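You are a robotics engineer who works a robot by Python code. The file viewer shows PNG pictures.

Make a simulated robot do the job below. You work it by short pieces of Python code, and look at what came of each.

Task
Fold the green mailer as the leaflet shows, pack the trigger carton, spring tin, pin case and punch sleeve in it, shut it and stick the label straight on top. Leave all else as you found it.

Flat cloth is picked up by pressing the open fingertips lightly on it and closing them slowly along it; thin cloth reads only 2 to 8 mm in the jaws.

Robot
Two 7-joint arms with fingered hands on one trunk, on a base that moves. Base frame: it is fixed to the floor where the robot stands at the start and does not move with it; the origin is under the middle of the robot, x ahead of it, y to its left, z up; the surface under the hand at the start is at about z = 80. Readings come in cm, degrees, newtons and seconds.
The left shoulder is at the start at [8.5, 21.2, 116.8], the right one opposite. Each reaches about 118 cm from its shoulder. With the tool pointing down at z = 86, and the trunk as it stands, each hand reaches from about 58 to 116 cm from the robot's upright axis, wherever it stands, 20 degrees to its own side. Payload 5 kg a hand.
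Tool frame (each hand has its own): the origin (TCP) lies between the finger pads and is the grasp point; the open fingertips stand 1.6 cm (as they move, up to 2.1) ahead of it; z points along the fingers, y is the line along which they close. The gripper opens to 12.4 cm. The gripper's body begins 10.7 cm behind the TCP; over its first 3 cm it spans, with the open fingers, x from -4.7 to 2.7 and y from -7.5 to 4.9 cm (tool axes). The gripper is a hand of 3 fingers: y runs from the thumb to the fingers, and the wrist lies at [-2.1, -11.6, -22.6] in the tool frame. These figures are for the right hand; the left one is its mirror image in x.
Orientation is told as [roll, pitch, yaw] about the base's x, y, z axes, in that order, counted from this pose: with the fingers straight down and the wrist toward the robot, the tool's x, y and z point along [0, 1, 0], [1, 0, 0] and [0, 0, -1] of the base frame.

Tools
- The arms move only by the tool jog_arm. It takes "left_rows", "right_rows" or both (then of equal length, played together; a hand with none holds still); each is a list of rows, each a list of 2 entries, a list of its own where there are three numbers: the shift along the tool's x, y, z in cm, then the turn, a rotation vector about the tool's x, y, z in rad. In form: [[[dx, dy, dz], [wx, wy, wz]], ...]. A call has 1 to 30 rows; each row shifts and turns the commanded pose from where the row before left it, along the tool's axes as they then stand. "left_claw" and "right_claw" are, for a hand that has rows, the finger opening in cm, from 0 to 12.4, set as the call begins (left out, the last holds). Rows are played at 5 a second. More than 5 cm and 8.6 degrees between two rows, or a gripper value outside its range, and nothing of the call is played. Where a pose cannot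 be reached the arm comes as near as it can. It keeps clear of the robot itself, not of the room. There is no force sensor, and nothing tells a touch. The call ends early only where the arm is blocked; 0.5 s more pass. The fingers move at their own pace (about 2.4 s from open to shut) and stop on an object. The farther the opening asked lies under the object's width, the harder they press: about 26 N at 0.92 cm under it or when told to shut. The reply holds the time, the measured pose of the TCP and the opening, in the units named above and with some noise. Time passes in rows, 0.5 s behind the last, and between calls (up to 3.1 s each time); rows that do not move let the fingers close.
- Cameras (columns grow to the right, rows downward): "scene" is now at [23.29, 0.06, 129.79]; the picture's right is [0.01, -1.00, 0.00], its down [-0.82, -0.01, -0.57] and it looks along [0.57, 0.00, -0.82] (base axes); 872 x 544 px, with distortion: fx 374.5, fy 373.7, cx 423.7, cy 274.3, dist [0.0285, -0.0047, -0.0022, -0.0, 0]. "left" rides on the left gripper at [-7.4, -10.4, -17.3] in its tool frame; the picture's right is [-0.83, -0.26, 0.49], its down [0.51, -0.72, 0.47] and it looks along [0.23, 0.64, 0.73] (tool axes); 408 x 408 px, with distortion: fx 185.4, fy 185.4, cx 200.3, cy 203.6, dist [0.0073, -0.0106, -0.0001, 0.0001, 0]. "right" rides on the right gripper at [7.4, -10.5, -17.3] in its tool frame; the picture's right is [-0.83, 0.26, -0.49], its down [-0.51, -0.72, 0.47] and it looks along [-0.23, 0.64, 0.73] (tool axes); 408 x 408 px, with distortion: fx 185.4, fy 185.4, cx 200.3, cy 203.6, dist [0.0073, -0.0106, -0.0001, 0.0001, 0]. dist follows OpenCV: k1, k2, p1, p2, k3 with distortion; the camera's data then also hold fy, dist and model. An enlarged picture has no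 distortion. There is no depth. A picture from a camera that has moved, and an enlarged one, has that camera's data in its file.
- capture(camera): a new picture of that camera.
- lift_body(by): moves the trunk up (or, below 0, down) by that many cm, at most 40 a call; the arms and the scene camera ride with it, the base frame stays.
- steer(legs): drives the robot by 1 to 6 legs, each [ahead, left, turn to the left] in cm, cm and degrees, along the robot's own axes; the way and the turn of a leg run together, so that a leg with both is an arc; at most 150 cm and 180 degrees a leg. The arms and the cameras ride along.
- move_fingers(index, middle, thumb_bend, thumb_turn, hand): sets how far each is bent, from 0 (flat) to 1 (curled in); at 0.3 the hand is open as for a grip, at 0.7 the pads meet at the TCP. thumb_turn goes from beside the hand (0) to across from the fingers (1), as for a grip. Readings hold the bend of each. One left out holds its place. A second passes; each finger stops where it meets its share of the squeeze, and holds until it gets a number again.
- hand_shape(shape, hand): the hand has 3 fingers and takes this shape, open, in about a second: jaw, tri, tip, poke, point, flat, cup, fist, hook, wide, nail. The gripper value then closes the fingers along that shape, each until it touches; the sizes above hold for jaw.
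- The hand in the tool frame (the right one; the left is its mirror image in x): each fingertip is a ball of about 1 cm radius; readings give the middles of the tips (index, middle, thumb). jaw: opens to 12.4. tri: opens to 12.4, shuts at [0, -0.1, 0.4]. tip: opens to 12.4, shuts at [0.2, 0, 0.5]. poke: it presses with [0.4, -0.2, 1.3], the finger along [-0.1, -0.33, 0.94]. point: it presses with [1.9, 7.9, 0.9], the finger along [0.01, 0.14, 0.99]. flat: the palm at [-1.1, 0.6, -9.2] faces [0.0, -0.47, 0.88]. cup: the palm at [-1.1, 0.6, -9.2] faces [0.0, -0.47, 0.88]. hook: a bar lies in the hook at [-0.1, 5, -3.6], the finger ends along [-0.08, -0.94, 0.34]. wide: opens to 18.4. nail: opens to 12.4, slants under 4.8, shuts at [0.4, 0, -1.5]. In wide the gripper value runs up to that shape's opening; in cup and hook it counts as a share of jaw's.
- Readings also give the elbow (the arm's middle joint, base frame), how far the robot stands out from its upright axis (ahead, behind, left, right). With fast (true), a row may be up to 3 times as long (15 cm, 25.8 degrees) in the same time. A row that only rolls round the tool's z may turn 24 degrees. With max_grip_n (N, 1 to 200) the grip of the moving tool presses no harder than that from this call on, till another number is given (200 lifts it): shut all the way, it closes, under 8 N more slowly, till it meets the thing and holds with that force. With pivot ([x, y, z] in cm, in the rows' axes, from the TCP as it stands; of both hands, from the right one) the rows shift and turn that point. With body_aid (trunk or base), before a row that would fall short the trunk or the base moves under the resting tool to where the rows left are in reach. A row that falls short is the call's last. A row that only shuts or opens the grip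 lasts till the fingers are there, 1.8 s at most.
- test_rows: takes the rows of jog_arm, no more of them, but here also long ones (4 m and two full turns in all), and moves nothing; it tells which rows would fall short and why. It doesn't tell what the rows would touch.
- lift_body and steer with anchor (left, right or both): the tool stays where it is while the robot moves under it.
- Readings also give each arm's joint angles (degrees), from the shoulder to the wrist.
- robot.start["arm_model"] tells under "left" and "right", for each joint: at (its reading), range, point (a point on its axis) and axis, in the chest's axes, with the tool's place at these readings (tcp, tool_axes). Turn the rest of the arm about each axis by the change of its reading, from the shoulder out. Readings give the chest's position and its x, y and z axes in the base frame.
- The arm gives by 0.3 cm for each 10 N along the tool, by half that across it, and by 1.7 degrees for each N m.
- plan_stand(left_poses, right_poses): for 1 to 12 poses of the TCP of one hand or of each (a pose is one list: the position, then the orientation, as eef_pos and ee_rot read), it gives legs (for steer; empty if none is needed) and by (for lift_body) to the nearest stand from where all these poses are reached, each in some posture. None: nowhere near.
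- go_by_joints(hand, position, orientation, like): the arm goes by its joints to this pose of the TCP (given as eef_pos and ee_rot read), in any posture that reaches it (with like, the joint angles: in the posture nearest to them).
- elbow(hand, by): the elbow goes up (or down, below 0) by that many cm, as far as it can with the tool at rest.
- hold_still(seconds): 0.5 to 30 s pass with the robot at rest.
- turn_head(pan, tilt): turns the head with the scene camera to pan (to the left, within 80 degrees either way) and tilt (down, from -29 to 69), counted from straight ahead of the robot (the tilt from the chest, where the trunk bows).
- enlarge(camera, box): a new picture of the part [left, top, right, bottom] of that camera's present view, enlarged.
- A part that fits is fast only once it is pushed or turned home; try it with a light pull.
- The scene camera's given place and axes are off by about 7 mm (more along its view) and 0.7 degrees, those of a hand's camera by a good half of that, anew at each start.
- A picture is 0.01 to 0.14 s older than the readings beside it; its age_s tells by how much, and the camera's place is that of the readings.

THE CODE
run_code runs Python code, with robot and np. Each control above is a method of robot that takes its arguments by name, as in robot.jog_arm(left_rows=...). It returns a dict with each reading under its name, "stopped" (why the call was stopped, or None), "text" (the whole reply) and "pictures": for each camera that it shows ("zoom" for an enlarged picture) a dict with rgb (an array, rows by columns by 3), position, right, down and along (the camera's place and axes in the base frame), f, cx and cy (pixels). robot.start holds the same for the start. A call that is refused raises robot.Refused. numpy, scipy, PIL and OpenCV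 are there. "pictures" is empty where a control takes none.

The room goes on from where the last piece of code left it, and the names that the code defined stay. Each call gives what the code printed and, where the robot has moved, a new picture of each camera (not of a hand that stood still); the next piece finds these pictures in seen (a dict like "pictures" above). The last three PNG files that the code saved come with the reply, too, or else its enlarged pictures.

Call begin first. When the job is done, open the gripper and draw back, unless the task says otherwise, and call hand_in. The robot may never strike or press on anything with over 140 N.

Request:
begin()

```text
The code runs in /workdir/runs/start0.
time_s: 0.0
left_eef_pos: [77.37, 29.2, 97.21]
left_ee_rot: [0.0, 0.1, 0.0]
left_gripper_width: 12.36
left_shape: jaw
left_bend: [0.3, 0.3, 0.3, 0.97]
left_fingertips: [[-0.92, 7.13, 0.36], [1.58, 7.09, 0.52], [0.02, -7.22, 0.23]]
left_joint angles: [81.5, 47.5, -31.2, 110.7, 46.9, -93.3, 36.1]
left_elbow: [36.07, 55.08, 97.36]
right_eef_pos: [75.65, -27.3, 95.1]
right_ee_rot: [0.0, 0.0, 0.0]
right_gripper_width: 12.36
right_shape: jaw
right_bend: [0.3, 0.3, 0.3, 0.97]
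right_fingertips: [[0.89, 7.07, 0.46], [-1.61, 7.15, 0.5], [0.0, -7.16, 0.21]]
right_joint angles: [87.6, 54.4, -45.0, 114.1, -129.4, 86.2, -134.9]
right_elbow: [34.73, -58.57, 101.88]
trunk travel left (down, up): [-36.2, 20.2]
robot x, y, heading: [0.25, -0.34, -0.2]
stands out: [86.9, 28.2, 64.9, 68.2]
chest position: [6.78, -0.06, 117.94]
chest axes: [[0.8484, 0.0, -0.5293], [0.0, 1.0, 0.0], [0.5293, 0.0, 0.8484]]
head pan, tilt: [0.5, 55.4]
at 0 s; pictures: scene, right, left
```

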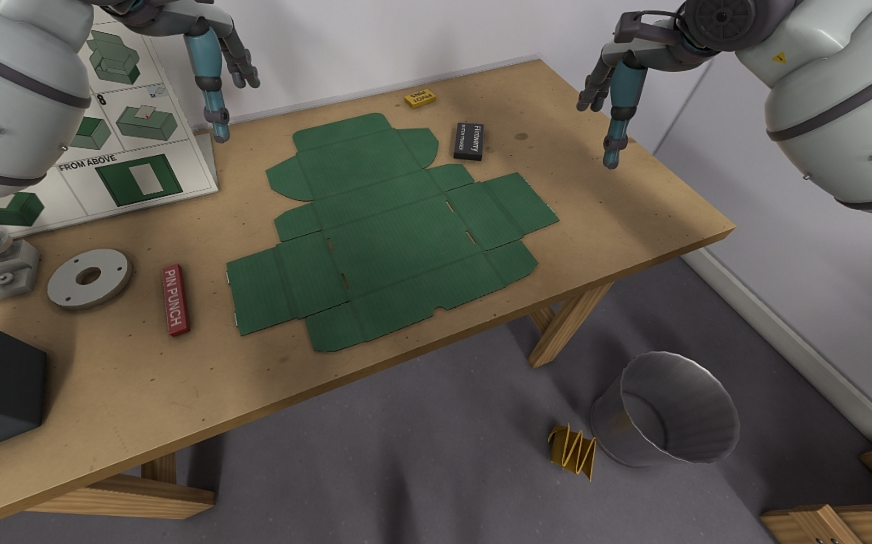

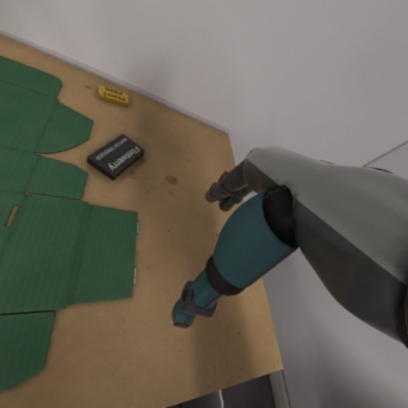

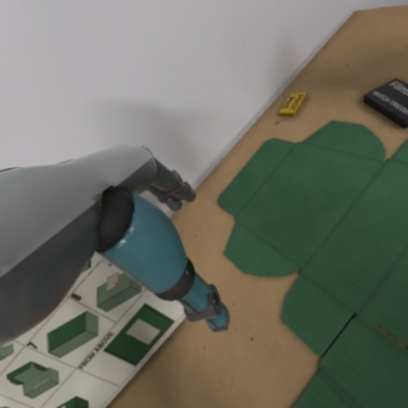

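```python
import json
print(robot.start.keys())
print(robot.start['arm_model'])
print({k:v for k,v in robot.start['pictures']['scene'].items() if k!='rgb'})
r=robot.enlarge(camera='scene', box=[200,70,600,370])
print(r['text'])
r=robot.enlarge(camera='left', box=[0,240,200,408])
```

```text
dict_keys(['stopped', 'text', 'time_s', 'left_eef_pos', 'left_ee_rot', 'left_gripper_width', 'left_shape', 'left_bend', 'left_fingertips', 'left_joint angles', 'left_elbow', 'right_eef_pos', 'right_ee_rot', 'right_gripper_width', 'right_shape', 'right_bend', 'right_fingertips', 'right_joint angles', 'right_elbow', 'trunk travel left (down, up)', 'robot x, y, heading', 'stands out', 'chest position', 'chest axes', 'head pan, tilt', 'pictures', 'arm_model'])
{'left': {'at': [81.46, 47.5, -31.15, 110.67, 46.85, -93.33, 36.06], 'range': [[-66.0, 170.0], [-23.0, 147.0], [-147.0, 147.0], [2.0, 144.0], [-164.0, 164.0], [-115.0, 115.0], [-172.0, 172.0]], 'point': [[2.0, 12.79, 0.0], [2.0, 21.17, 0.0], [11.59, 31.75, -1.44], [35.77, 55.19, -1.96], [41.99, 48.92, 9.64], [49.08, 31.29, 32.89], [54.21, 31.29, 30.92]], 'axis': [[0.0, -1.0, 0.0], [0.1485, 0.0, 0.9889], [-0.6681, -0.7373, 0.1003], [0.5472, -0.5782, -0.6052], [-0.2359, 0.5872, -0.7743], [-0.2117, -0.8087, -0.5488], [-0.9331, 0.0003, 0.3596]], 'slides': [False, False, False, False, False, False, False], 'tcp': [70.83, 29.15, 19.88], 'tool_axes': [[0.0001, 1.0, -0.0005], [0.8487, 0.0002, 0.5288], [0.5288, -0.0005, -0.8487]]}, 'right': {'at': [87.58, 54.44, -44.99, 114.07, -129.41, 86.17, -134.9], 'range': [[-66.0, 170.0], [-23.0, 147.0], [-147.0, 147.0], [2.0, 144.0], [-164.0, 164.0], [-115.0, 115.0], [-172.0, 172.0]], 'point': [[2.0, -12.8, 0.0], [2.0, -21.17, 0.0], [10.34, -32.85, -0.35], [31.96, -58.62, 1.27], [39.21, -50.69, 11.14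], [48.67, -29.46, 30.15], [53.8, -29.46, 28.17]], 'axis': [[0.0, -1.0, 0.0], [-0.0423, 0.0, -0.9991], [0.581, -0.8136, -0.0246], [-0.545, -0.4112, 0.7307], [0.3151, 0.7071, 0.633], [-0.2544, 0.7055, -0.6615], [0.9333, -0.0001, -0.359]], 'slides': [False, False, False, False, False, False, False], 'tcp': [70.43, -27.32, 17.14], 'tool_axes': [[-0.0001, 1.0, -0.0005], [0.8484, 0.0004, 0.5294], [0.5294, -0.0004, -0.8484]]}}
{'position': array([2.3290e+01, 6.0000e-02, 1.2979e+02]), 'right': array([ 0.0079, -1.    ,  0.    ]), 'down': array([-0.823 , -0.0065, -0.5679]), 'along': array([ 0.5679,  0.0045, -0.8231]), 'f': 374.5, 'cx': 423.7, 'cy': 274.3, 'fy': 373.7, 'dist': array([ 0.0285, -0.0047, -0.0022, -0.    ,  0.    ]), 'model': 'radial', 'age_s': 0.046}
1.83 times; it has an f, cx and cy of its own
at 0 s; pictures: 002_zoom.png, 003_zoom.png
```

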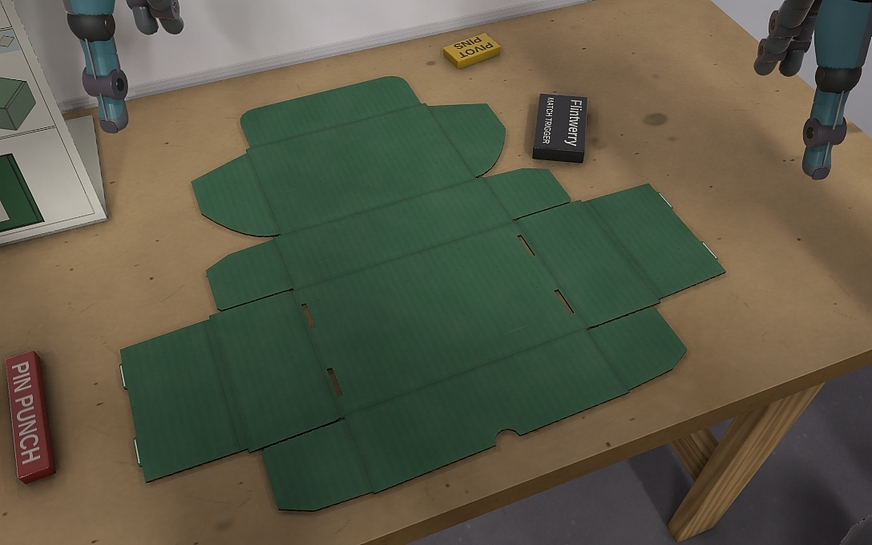

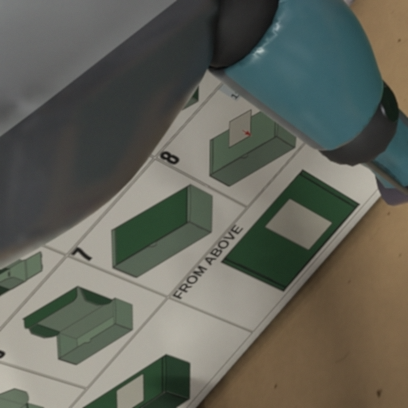

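```python
open('/workdir/h.py','w').write('''
import numpy as np, cv2
from PIL import Image
from scipy.spatial.transform import Rotation as Rot
R0=np.array([[0,1,0],[1,0,0],[0,0,-1.]]).T
def rpy2R(r): return Rot.from_euler('xyz',r,degrees=True).as_matrix()@R0
def R2rpy(R): return Rot.from_matrix(R@R0.T).as_euler('xyz',degrees=True)
def ray(p,u,v):
    K=np.array([[p['f'],0,p['cx']],[0,p.get('fy',p['f']),p['cy']],[0,0,1]])
    d=p.get('dist',None)
    d=np.zeros(5) if d is None else np.array(d,float)
    x,y=cv2.undistortPoints(np.array([[[u,v]]],float),K,d)[0,0]
    r=np.array(p['right'])*x+np.array(p['down'])*y+np.array(p['along'])
    return np.array(p['position'],float), r/np.linalg.norm(r)
def hit(p,u,v,z=80.):
    o,r=ray(p,u,v); return o+r*(z-o[2])/r[2]
def proj(p,P):
    P=np.atleast_2d(np.array(P,float))-np.array(p['position'])
    c=np.stack([P@np.array(p['right']),P@np.array(p['down']),P@np.array(p['along'])],1)
    K=np.array([[p['f'],0,p['cx']],[0,p.get('fy',p['f']),p['cy']],[0,0,1]])
    d=p.get('dist',None)
    d=np.zeros(5) if d is None else np.array(d,float)
    return cv2.projectPoints(c,np.zeros(3),np.zeros(3),K,d)[0][:,0]
def tri(obs):
    A=np.zeros((3,3));b=np.zeros(3);L=[]
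    for p,u,v in obs:
        o,r=ray(p,u,v);M=np.eye(3)-np.outer(r,r);A+=M;b+=M@o;L.append((o,M))
    X=np.linalg.solve(A,b)
    return X,[round(float(np.linalg.norm(M@(X-o))),2) for o,M in L]
def save(a,name,s=1):
    im=Image.fromarray(np.asarray(a).astype(np.uint8))
    if s!=1: im=im.resize((int(im.width*s),int(im.height*s)),Image.LANCZOS)
    im.save(name)
''')
exec(open('/workdir/h.py').read())
np.set_printoptions(precision=2,suppress=True,linewidth=150)
s0=robot.start['pictures']['scene']
for uv in [(0,515),(735,228),(541,59),(226,262),(240,335),(518,172),(559,220),(315,352),(537,265),(296,130),(383,113)]:
    print(uv,hit(s0,*uv))
r=robot.turn_head(pan=35,tilt=45)
print(r['text'])
```

```text
(0, 515) [25.07 46.39 80.  ]
(735, 228) [ 67.71 -53.47  80.  ]
(541, 59) [126.43 -29.85  80.  ]
(226, 262) [59.8  32.76 80.  ]
(240, 335) [46.73 26.77 80.  ]
(518, 172) [ 82.41 -18.13  80.  ]
(559, 220) [ 69.61 -23.73  80.  ]
(315, 352) [44.17 15.54 80.  ]
(537, 265) [ 59.63 -18.22  80.  ]
(296, 130) [95.57 28.4  80.  ]
(383, 113) [102.21   9.95  80.  ]
time_s: 1.4
left_eef_pos: [77.37, 29.2, 97.21]
left_ee_rot: [0.0, 0.1, 0.0]
left_gripper_width: 12.36
left_shape: jaw
left_bend: [0.3, 0.3, 0.3, 0.97]
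left_fingertips: [[-0.92, 7.13, 0.36], [1.58, 7.09, 0.52], [0.02, -7.22, 0.23]]
left_joint angles: [81.5, 47.5, -31.2, 110.7, 46.9, -93.3, 36.1]
left_elbow: [36.07, 55.08, 97.36]
right_eef_pos: [75.65, -27.3, 95.1]
right_ee_rot: [0.0, 0.0, 0.0]
right_gripper_width: 12.39
right_shape: jaw
right_bend: [0.3, 0.3, 0.3, 0.97]
right_fingertips: [[0.89, 7.07, 0.46], [-1.61, 7.15, 0.5], [0.0, -7.16, 0.21]]
right_joint angles: [87.6, 54.4, -45.0, 114.1, -129.4, 86.2, -134.9]
right_elbow: [34.73, -58.57, 101.88]
trunk travel left (down, up): [-36.2, 20.2]
robot x, y, heading: [0.25, -0.34, -0.2]
stands out: [86.9, 28.2, 64.9, 68.2]
chest position: [6.78, -0.06, 117.94]
chest axes: [[0.8484, 0.0, -0.5293], [0.0, 1.0, 0.0], [0.5293, 0.0, 0.8484]]
head pan, tilt: [34.9, 45.1]
at 1 s; pictures: scene
```

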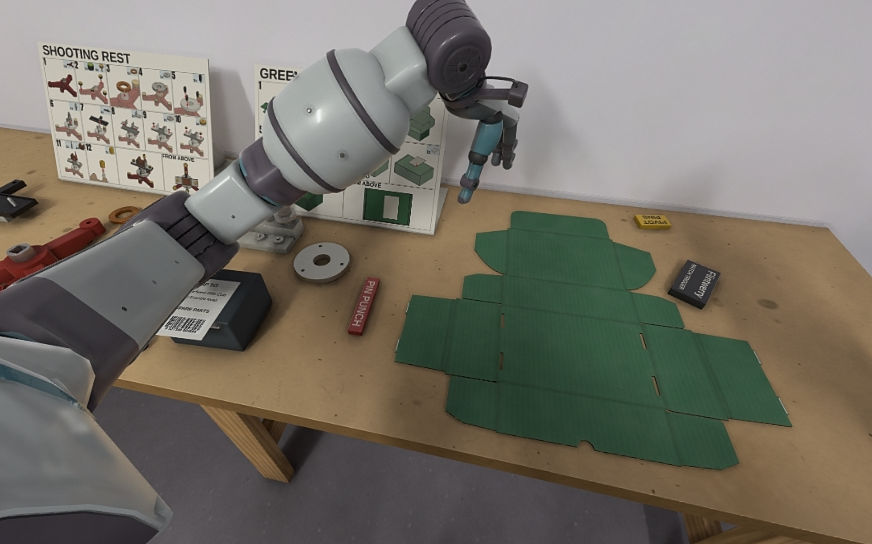

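```python
open('/workdir/m.py','w').write('''
ST={}
def upd(r):
    for k,v in r.items():
        if k not in('pictures','text'): ST[k]=v
    if r.get('stopped'): print('STOPPED:',r['stopped'])
    return r
def pose(h): return np.array(ST[h+'_eef_pos'],float), rpy2R(ST[h+'_ee_rot'])
def mkrows(p,R,wps,step=3.0,astep=7.0):
    rows=[]
    for (p1,R1) in wps:
        p1=np.array(p1,float)
        rv=Rot.from_matrix(R.T@R1).as_rotvec()
        n=max(1,int(np.ceil(max(np.linalg.norm(p1-p)/step,np.degrees(np.linalg.norm(rv))/astep)-1e-6)))
        d=(p1-p)/n
        for i in range(n):
            rows.append([[float(x) for x in R.T@d],[float(x) for x in rv/n]])
            R=R@Rot.from_rotvec(rv/n).as_matrix()
        p=p1
    return rows
def show(h=None):
    for hh in ([h] if h else ['left','right']):
        print(hh,ST[hh+'_eef_pos'],ST[hh+'_ee_rot'],'w',ST[hh+'_gripper_width'],'J',ST[hh+'_joint angles'],'el',ST[hh+'_elbow'])
''')
exec(open('/workdir/m.py').read())
upd(r)
s1=r['pictures']['scene']
for uv in [(434,234),(300,215),(210,196),(57,181),(322,262),(364,305),(243,350),(175,342),(272,298)]: print(uv,hit(s1,*uv))
p,R=pose('left')
rows=mkrows(p,R,[([70,5,110],rpy2R([0,0,0]))])
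print(robot.test_rows(left_rows=rows)['text'])
```

```text
Traceback (most recent call last):
  File "code3", line 28, in <module>
    s1=r['pictures']['scene']
       ~~~~~~~~~~~~~^^^^^^^^^
KeyError: 'scene'
at 1 s; pictures: none, as the robot has not moved
```

```python
s1=robot.capture(camera='scene')['pictures']['scene']
for uv in [(434,234),(300,215),(210,196),(57,181),(322,262),(364,305),(243,350),(175,342),(272,298)]: print(uv,hit(s1,*uv))
p,R=pose('left')
rows=mkrows(p,R,[([72,5,108],rpy2R([0,0,-20]))])
print(robot.test_rows(left_rows=rows)['text'])
```

```text
(434, 234) [76.15 39.51 80.  ]
(300, 215) [64.27 68.41 80.  ]
(210, 196) [57.09 91.75 80.  ]
(57, 181) [ 39.25 127.74  80.  ]
(322, 262) [55.97 52.88 80.  ]
(364, 305) [52.27 38.56 80.  ]
(243, 350) [34.11 48.13 80.  ]
(175, 342) [28.86 58.38 80.  ]
(272, 298) [44.01 53.3  80.  ]
every row is in reach
left fingertips at the last pose, as now bent (base frame): [[78.4, 1.7, 107.7], [79.2, 4.0, 107.6], [65.2, 7.4, 107.8]]
at 1 s; pictures: scene
```

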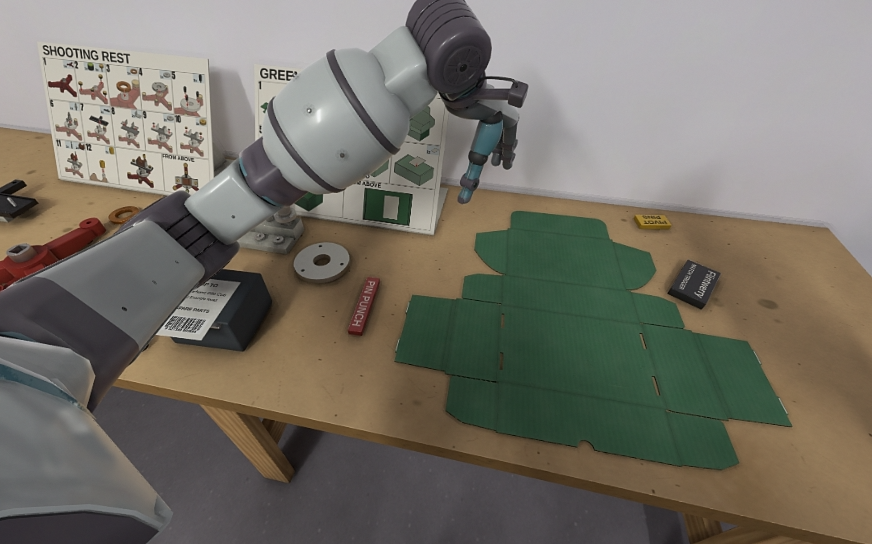

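```python
r=upd(robot.jog_arm(left_rows=rows)); show()
print(r['pictures'].keys())
```

```text
left [71.96, 4.79, 108.13] [0.2, -0.2, -19.9] w 12.36 J [101.3, 31.5, -45.6, 114.3, 55.6, -101.7, 41.6] el [48.65, 43.99, 104.44]
right [75.63, -27.32, 95.09] [0.0, 0.0, 0.0] w 12.39 J [87.6, 54.4, -45.0, 114.1, -129.4, 86.2, -134.9] el [34.44, -58.34, 102.01]
dict_keys([])
at 4 s; pictures: scene, left
```

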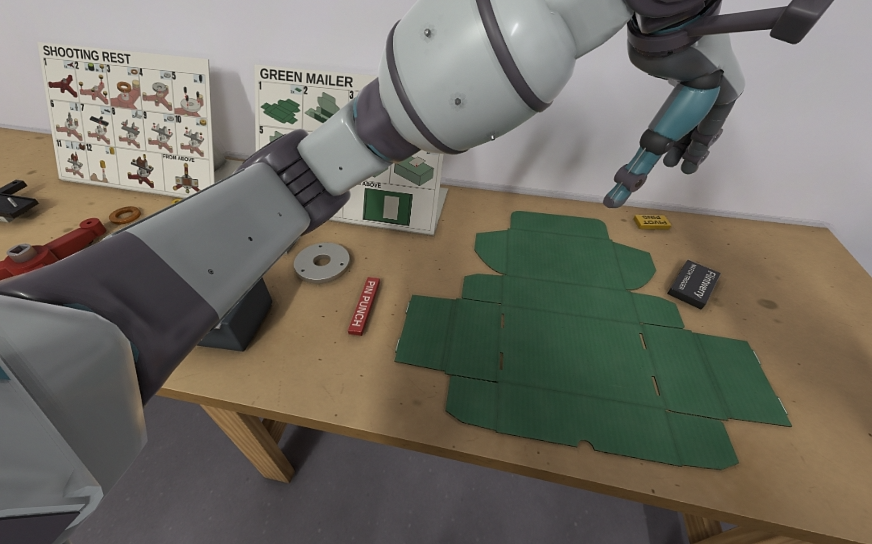

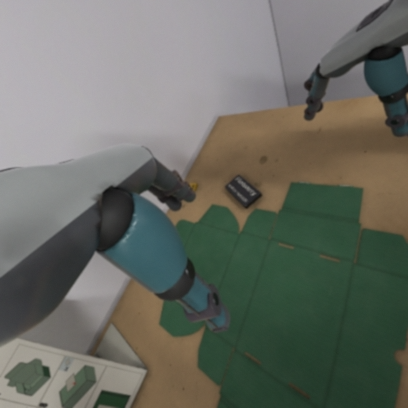

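```python
pl,Rl=pose('left'); pr,Rr=pose('right')
def both(wl,wr,step=3.0,astep=7.0,**kw):
    pl,Rl=pose('left'); pr,Rr=pose('right')
    a=mkrows(pl,Rl,wl,step,astep) if wl else None
    b=mkrows(pr,Rr,wr,step,astep) if wr else None
    n=max(len(a or []),len(b or []))
    z=[[0,0,0],[0,0,0]]
    for i in range(0,n,30):
        k={}
        if a is not None: k['left_rows']=(a+[z]*n)[i:min(i+30,n)]
        if b is not None: k['right_rows']=(b+[z]*n)[i:min(i+30,n)]
        r=upd(robot.jog_arm(**k,**kw))
        if r['stopped']: break
    return r
r=both([([62,40,108],rpy2R([0,0,20]))],[([62,-40,108],rpy2R([0,0,-20]))]); show()
ims=[]
for pan,tilt in [(75,55),(0,69),(-70,55)]:
    upd(robot.turn_head(pan=pan,tilt=tilt))
    c=robot.capture(camera='scene')['pictures']['scene']
    save(c['rgb'],f'look{pan}.png')
```

```text
left [62.13, 40.17, 107.69] [-0.3, 0.0, 20.1] w 12.36 J [87.4, 74.0, -31.1, 127.3, 63.6, -99.2, 59.7] el [22.44, 66.6, 111.03]
right [61.74, -39.92, 108.13] [0.0, -0.3, -19.8] w 12.39 J [89.4, 74.6, -33.3, 127.8, -116.2, 98.7, -119.7] el [22.53, -66.55, 111.72]
at 12 s; pictures: scene, right, left, look75.png, look0.png, look-70.png
```

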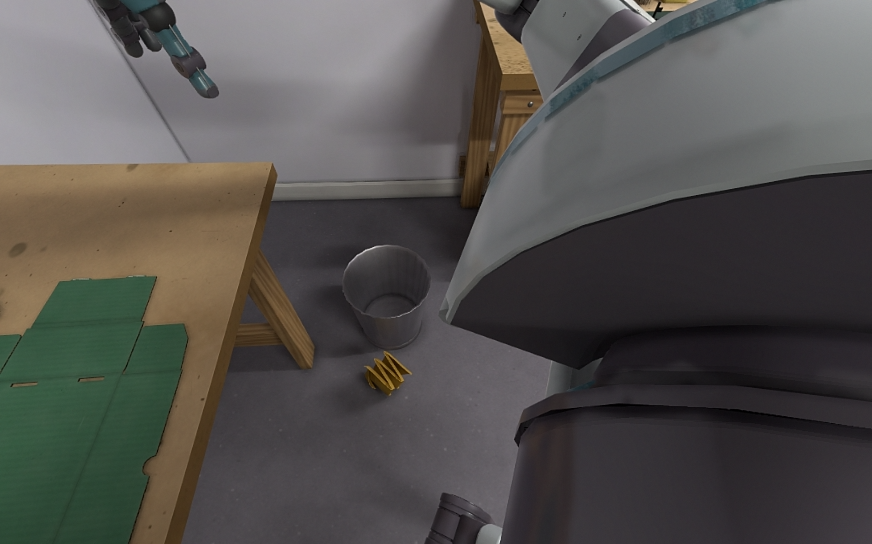

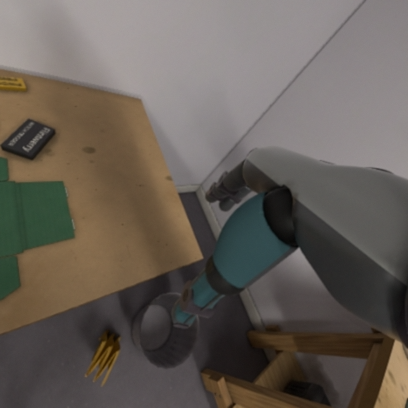

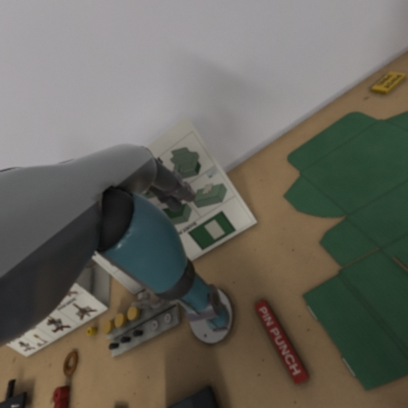

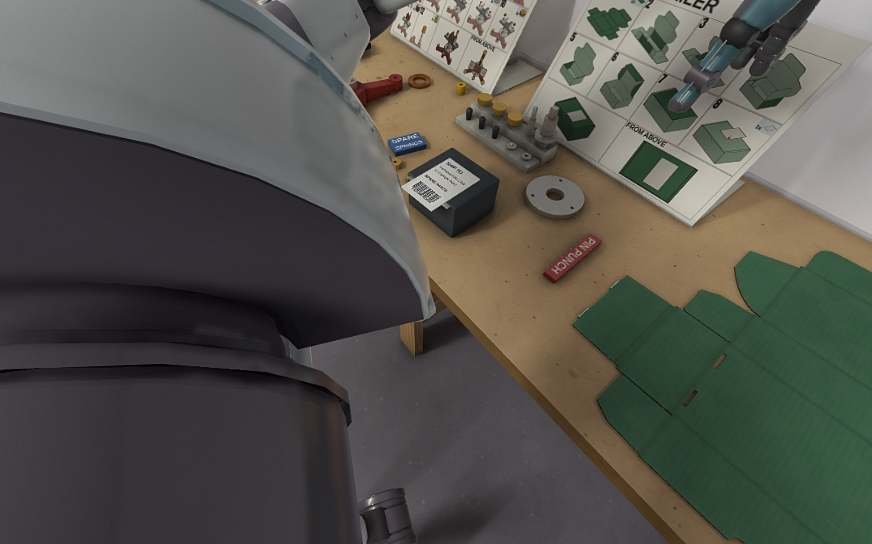

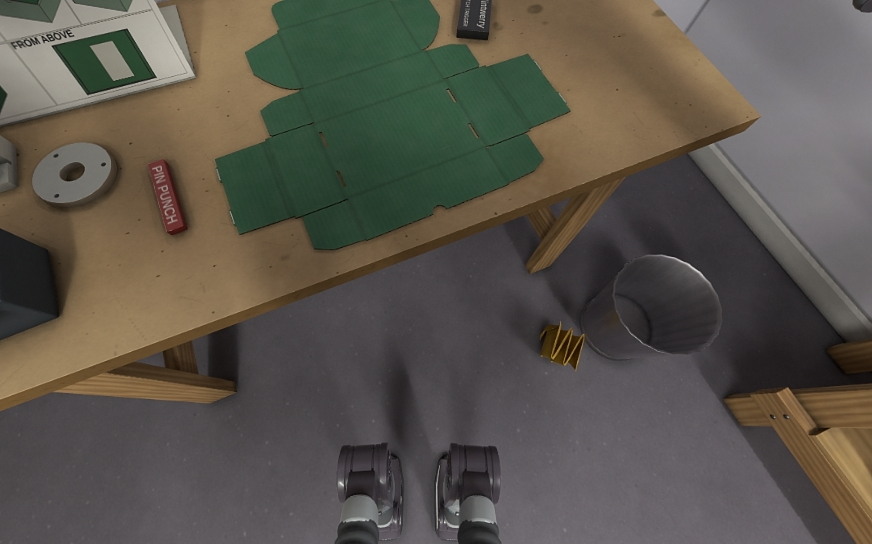

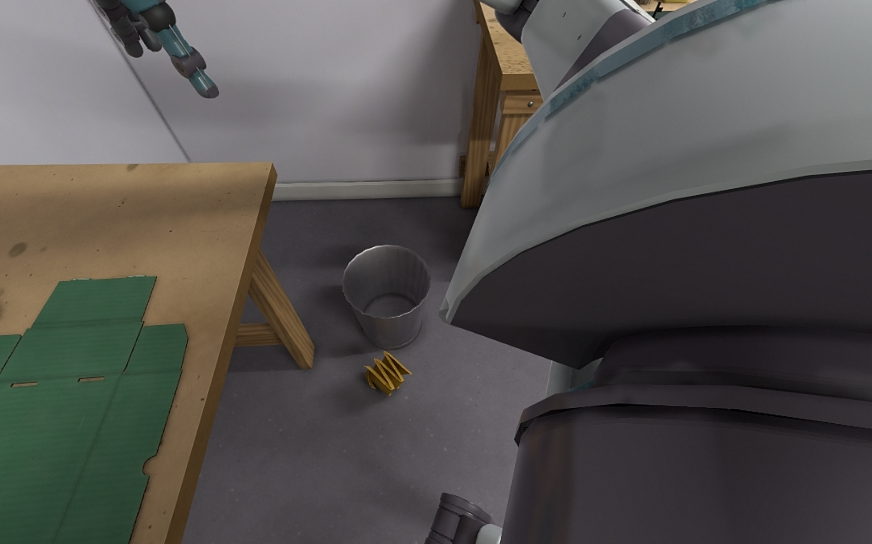

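```python
r=upd(robot.steer(legs=[[0,0,23]])); print(ST['robot x, y, heading']); show()
upd(robot.turn_head(pan=15,tilt=35))
```

```text
[-0.05, -0.08, 23.0]
left [41.24, 61.24, 107.83] [-0.1, 0.1, 43.2] w 12.36 J [87.5, 74.0, -31.2, 127.3, 63.5, -99.4, 59.7] el [-5.25, 70.0, 110.93]
right [72.82, -12.41, 107.91] [0.1, -0.2, 3.3] w 12.39 J [89.4, 74.6, -33.3, 127.8, -116.2, 98.8, -119.7] el [46.83, -52.63, 111.61]
at 16 s; pictures: scene, right, left
```

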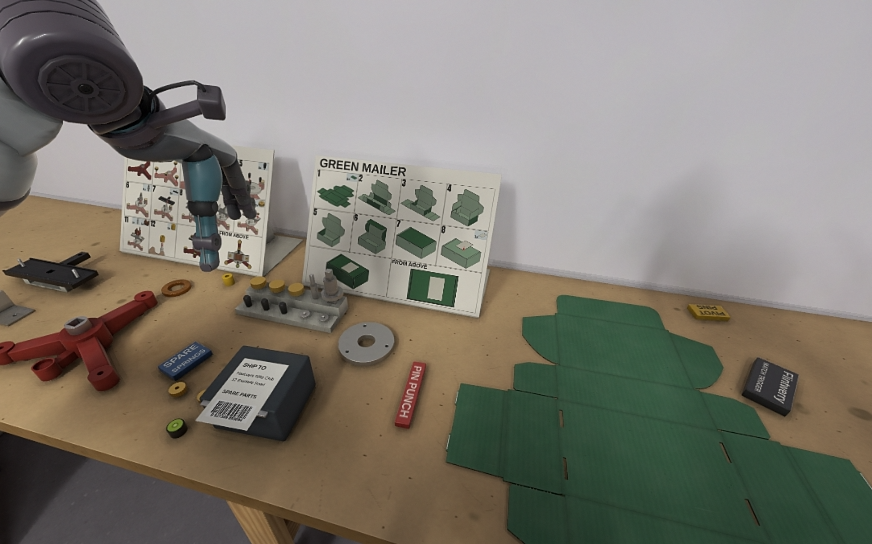

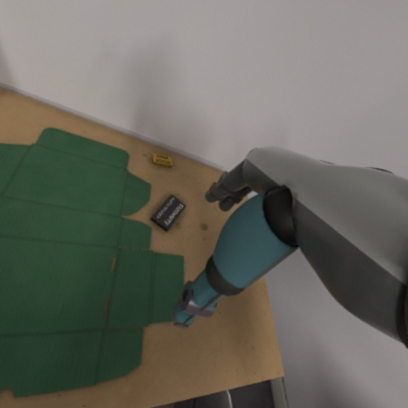

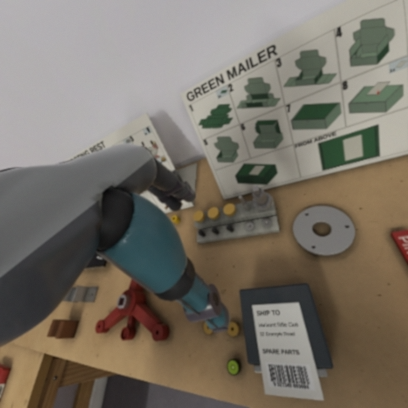

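```python
def zoom(box,cam='scene',name=None):
    z=robot.enlarge(camera=cam,box=box)['pictures']['zoom']
    if name: save(z['rgb'],name)
    return z
z1=zoom([305,160,405,225],name='a.png')
z2=zoom([395,165,505,235],name='b.png')
z3=zoom([295,205,505,320],name='c.png')
```

```text
at 16 s; pictures: a.png, b.png, c.png
```

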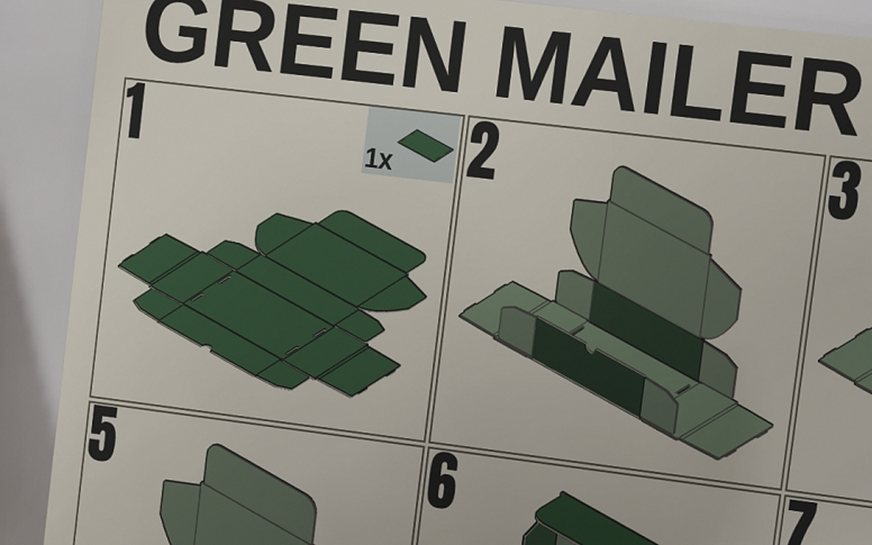

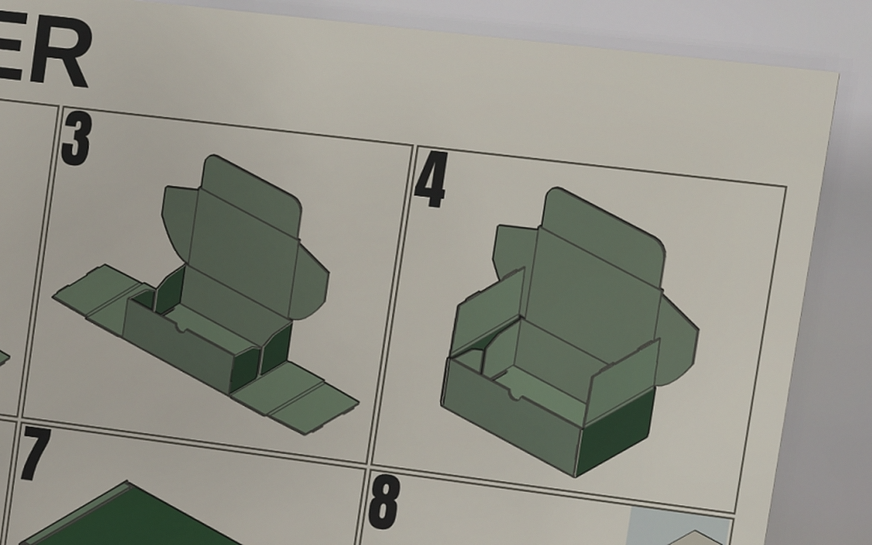

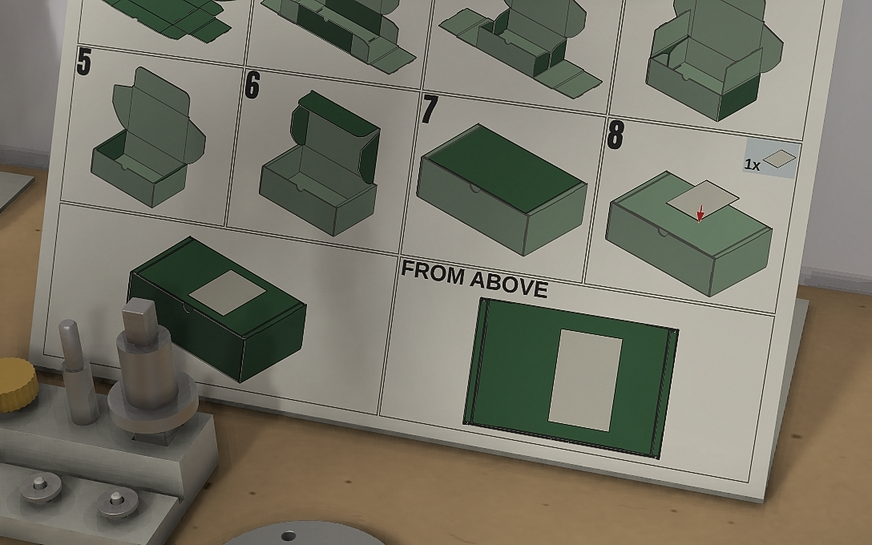

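```python
z1=zoom([308,208,398,264],name='a.png')
z2=zoom([390,225,500,312],name='b.png')
z3=zoom([150,325,330,445],name='c.png')
```

```text
at 16 s; pictures: a.png, b.png, c.png
```

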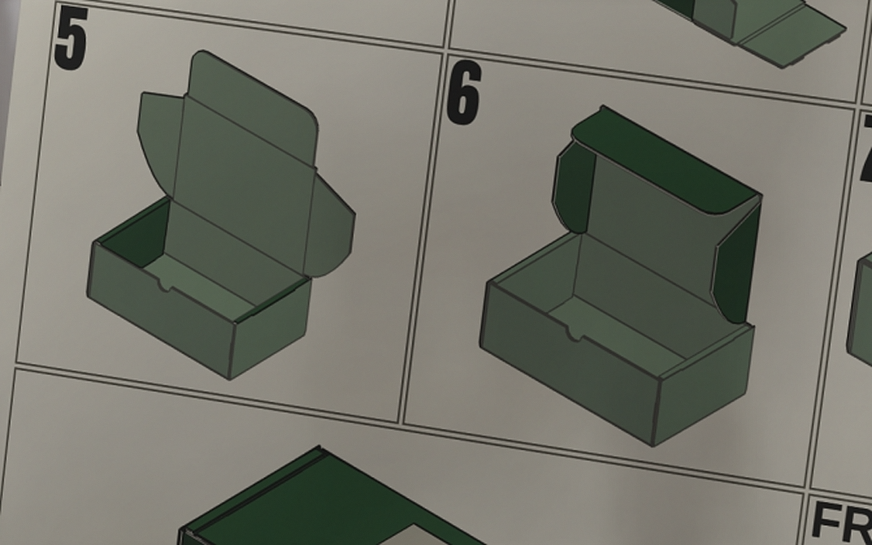

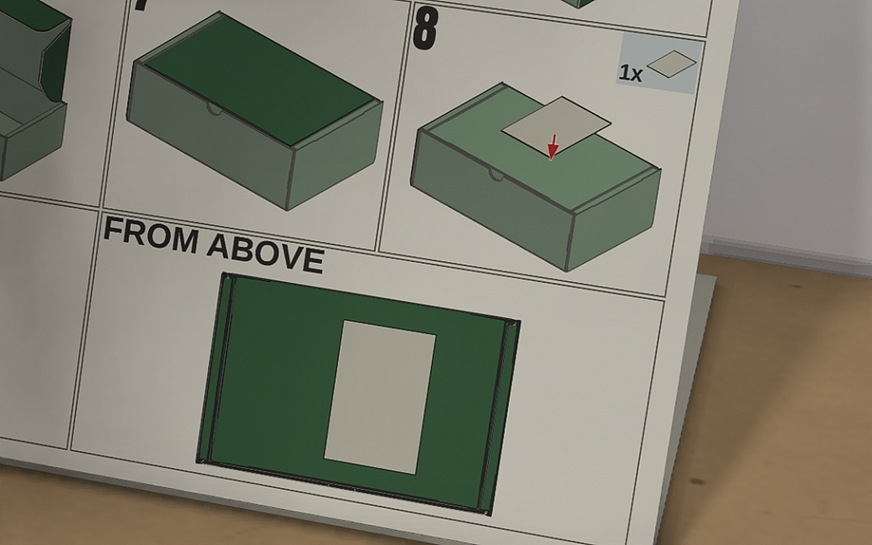

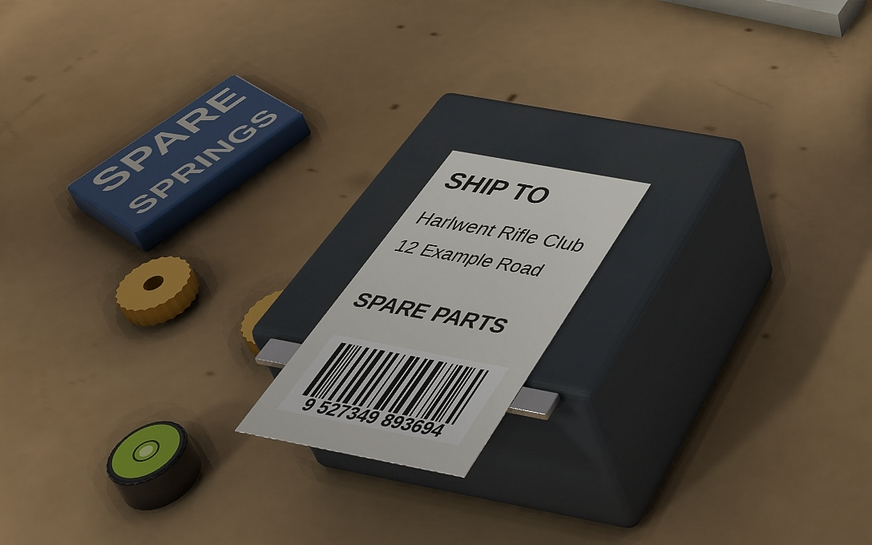

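```python
TH=23.0
RT=Rot.from_euler('z',TH,degrees=True).as_matrix()
def T2B(P): return np.array(P,float)@RT.T
def B2T(P): return np.array(P,float)@RT
def hitT(p,u,v,z=80.): return B2T(hit(p,u,v,z))
def projT(p,P): return proj(p,T2B(P))
def topmap(p,X=(35,110),Y=(-50,30),z=80.,s=12,grid=5,name='map.png',gain=1.0):
    xs=np.arange(X[1],X[0],-1/s); ys=np.arange(Y[1],Y[0],-1/s)
    G=np.stack(np.meshgrid(xs,ys,indexing='ij'),-1).reshape(-1,2)
    P=T2B(np.c_[G,np.full(len(G),z)])-np.array(p['position'])
    c=np.stack([P@np.array(p['right']),P@np.array(p['down']),P@np.array(p['along'])],1)
    x=c[:,0]/c[:,2];y=c[:,1]/c[:,2]
    d=p.get('dist',None); d=np.zeros(5) if d is None else d
    r2=x*x+y*y;k=1+d[0]*r2+d[1]*r2*r2
    xd=x*k+2*d[2]*x*y+d[3]*(r2+2*x*x); yd=y*k+d[2]*(r2+2*y*y)+2*d[3]*x*y
    u=(xd*p['f']+p['cx']);v=(yd*p.get('fy',p['f'])+p['cy'])
    u[c[:,2]<=0]=-10
    im=cv2.remap(np.ascontiguousarray(p['rgb']),u.reshape(len(xs),-1).astype(np.float32),v.reshape(len(xs),-1).astype(np.float32),cv2.INTER_CUBIC)
    im=np.clip(im.astype(float)*gain,0,255).astype(np.uint8)
    if grid:
        ov=im.copy()
        for x in range(int(np.ceil(X[0]/grid)*grid),int(X[1])+1,grid):
            r_=int(round((X[1]-x)*s)); cv2.line(ov,(0,r_),(im.shape[1],r_),(255,255,0),1); cv2.putText(im,str(x),(2,r_-2),0,0.4,(255,255,255),1);cv2.putText(ov,str(x),(2,r_-2),0,0.4,(255,255,255),1)
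        for y in range(int(np.ceil(Y[0]/grid)*grid),int(Y[1])+1,grid):
            c_=int(round((Y[1]-y)*s)); cv2.line(ov,(c_,0),(c_,im.shape[0]),(255,255,0),1); cv2.putText(im,str(y),(c_+2,12),0,0.4,(255,255,255),1);cv2.putText(ov,str(y),(c_+2,12),0,0.4,(255,255,255),1)
        im=cv2.addWeighted(im,0.78,ov,0.22,0)
    save(im,name); return im
upd(robot.turn_head(pan=-12,tilt=52))
c=robot.capture(camera='scene')['pictures']['scene']; cam0=c
z=zoom([200,100,680,420]); zcam0=z
im=topmap(z,X=(38,102),Y=(-55,15),s=14,gain=1.5)
```

```text
at 17 s; pictures: scene, map.png
```

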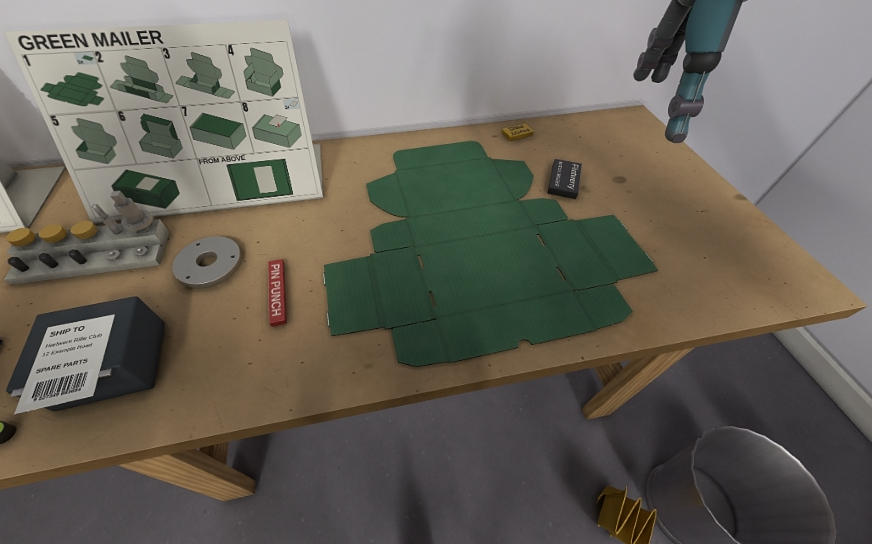

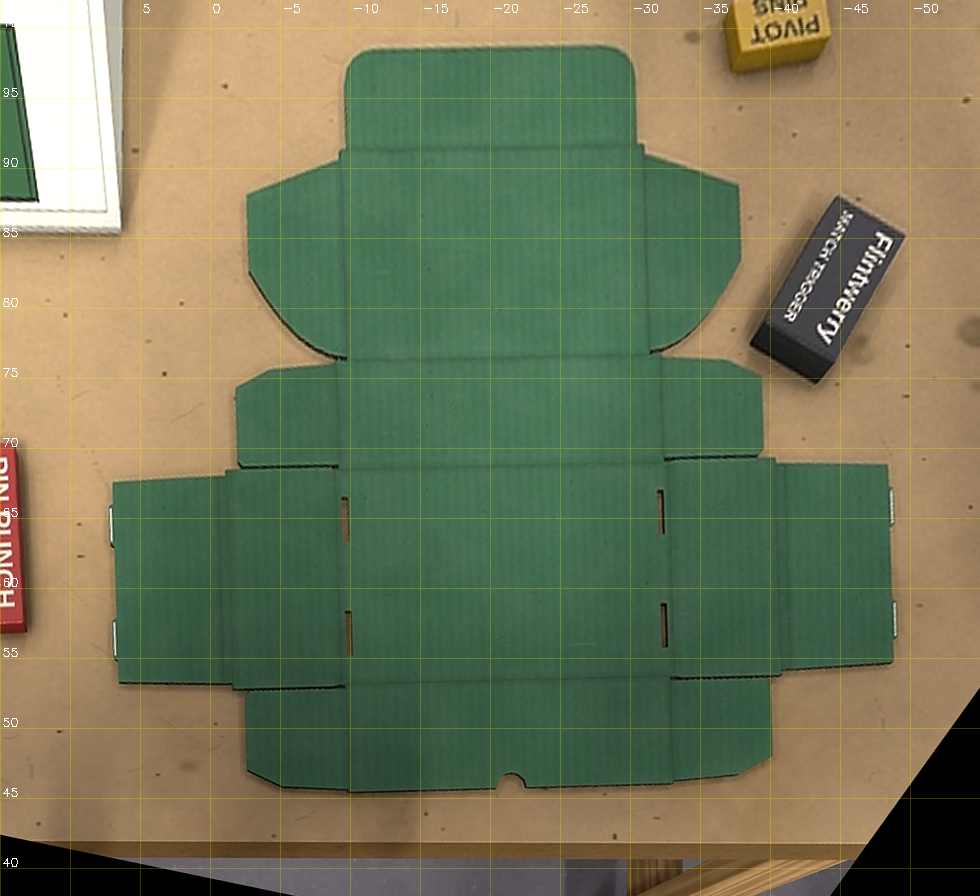

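```python
z=zoom([310,235,470,375],name='a.png')
z=zoom([500,190,670,350],name='b.png')
upd(robot.turn_head(pan=-80,tilt=35))
```

```text
at 19 s; pictures: scene, a.png, b.png
```

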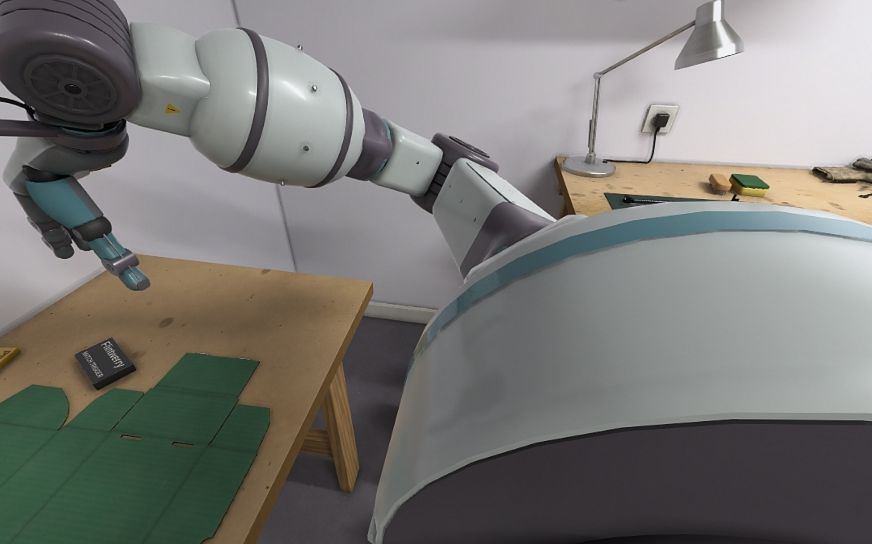

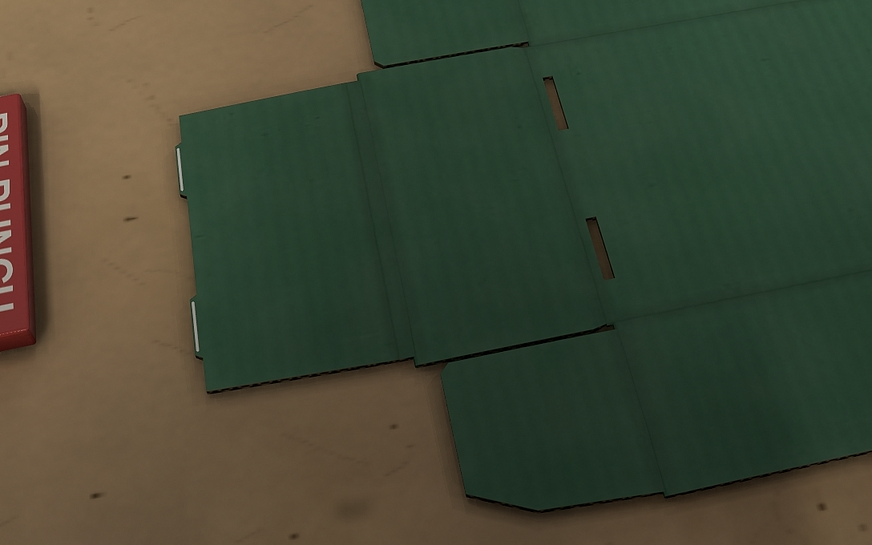

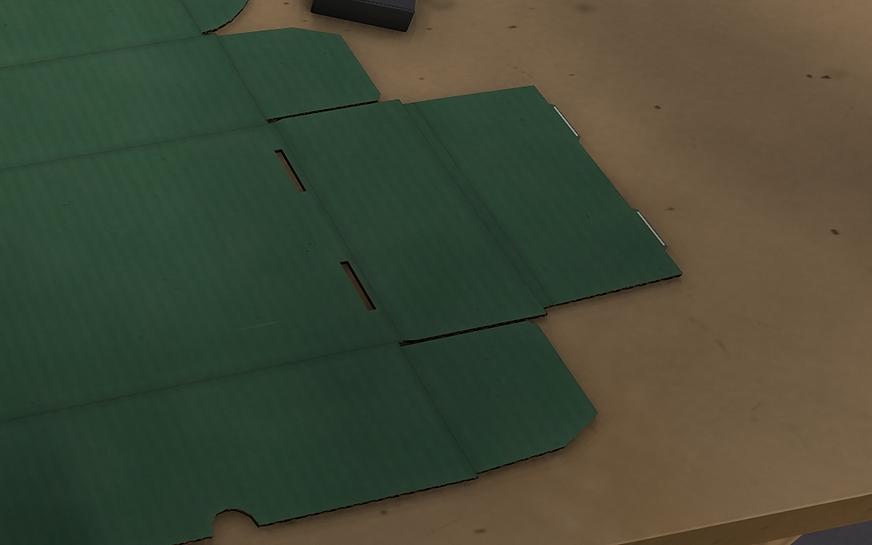

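```python
c=seen['scene']; print(hitT(c,565,212,85),hitT(c,557,156,85),hitT(c,372,282,80))
r=upd(robot.steer(legs=[[-12,0,0],[0,-21,0]])); print(ST['robot x, y, heading'], B2T([*ST['robot x, y, heading'][:2],0])); show()
upd(robot.turn_head(pan=0,tilt=42))
```

```text
[  -5.37 -114.56   85.  ] [  -8.51 -166.82   85.  ] [ 42.2 -78.1  80. ]
[-2.46, -23.75, 23.4] [-11.54 -20.9    0.  ]
left [38.49, 37.46, 107.82] [0.0, 0.1, 43.2] w 12.39 J [87.5, 73.9, -31.2, 127.3, 63.5, -99.4, 59.7] el [-8.23, 46.14, 110.77]
right [69.88, -36.32, 107.97] [0.1, -0.2, 3.3] w 12.39 J [89.4, 74.6, -33.3, 127.8, -116.2, 98.8, -119.7] el [43.74, -76.37, 111.67]
at 25 s; pictures: scene, right, left
```

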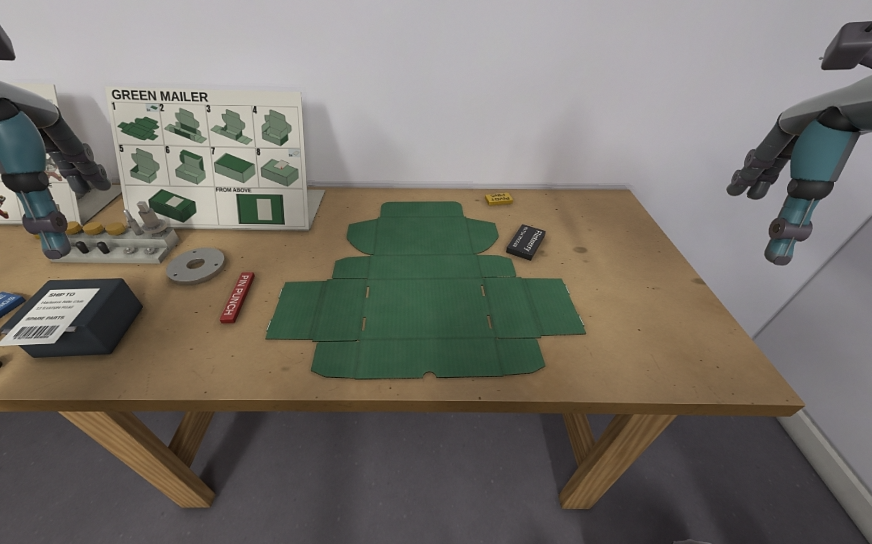

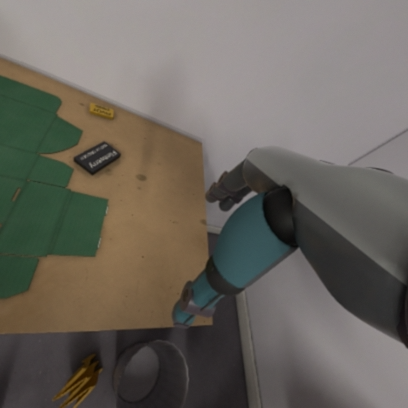

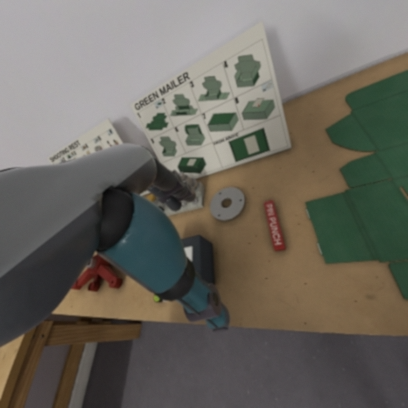

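```python
def O(yaw=0,pitch=0,roll=0):
    return Rot.from_euler('xyz',[roll,pitch,yaw],degrees=True).as_matrix()@R0
def poseT(h):
    p,R=pose(h); return B2T(p), RT.T@R
def tips(h):
    p,R=poseT(h); return p+np.array(ST[h+'_fingertips'])@R.T
def st(h=None):
    for hh in ([h] if h else ['left','right']):
        p,R=poseT(hh)
        print(hh[0].upper(),p,'rpy',R2rpy(R).round(1),'w',ST[hh+'_gripper_width'],'tips',tips(hh).round(2).tolist(),'J',ST[hh+'_joint angles'])
CMD={}
def rowsT(h,wps,step,astep,fromcmd=True):
    p,R=CMD[h] if (fromcmd and h in CMD) else poseT(h)
    return mkrows(np.array(p,float),R,wps,step,astep)
def go(L=None,R=None,step=3.0,astep=7.0,test=False,**kw):
    a=rowsT('left',L,step,astep) if L else None
    b=rowsT('right',R,step,astep) if R else None
    n=max(len(a or []),len(b or []))
    z=[[0,0,0],[0,0,0]]
    for i in range(0,n,30):
        k={}
        if a is not None: k['left_rows']=(a+[z]*n)[i:min(i+30,n)]
        if b is not None: k['right_rows']=(b+[z]*n)[i:min(i+30,n)]
        if test: print(robot.test_rows(**k)['text']); return
        r=upd(robot.jog_arm(**k,**kw))
        if r['stopped']:
            print(r['text'][:600]); CMD.clear(); return r
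    for h,W in (('left',L),('right',R)):
        if W:
            p,Rm=poseT(h); e=np.array(W[-1][0])-p; ea=np.degrees(np.linalg.norm(Rot.from_matrix(Rm.T@W[-1][1]).as_rotvec()))
            if np.linalg.norm(e)>0.3 or ea>1: print('err',h,e,round(ea,1))
    return r
go(R=[([58,-25,102],O(90))],test=True)
go(R=[([58,-25,102],O(70))],test=True)
```

```text
right hand would fall short: row 11, 12, 13, 14, 15, 16 (row 11: joint 7 at its end (1 is at the shoulder); short by 2.2 cm and 6.0 degrees; another posture of the arm reaches the last pose; with body_aid the robot looks for a place from which the rows are in reach)
right fingertips at the last pose, as now bent (base frame): [[59.6, 5.8, 101.6], [61.8, 6.9, 101.5], [66.0, -7.0, 101.8]]
right hand would fall short: row 12, 13 (row 12: joint 7 at its end (1 is at the shoulder); short by 2.9 cm and 8.0 degrees; another posture of the arm reaches the last pose; with body_aid the robot looks for a place from which the rows are in reach)
right fingertips at the last pose, as now bent (base frame): [[61.9, 6.7, 101.6], [64.4, 6.9, 101.5], [63.6, -7.5, 101.8]]
at 25 s; pictures: scene
```

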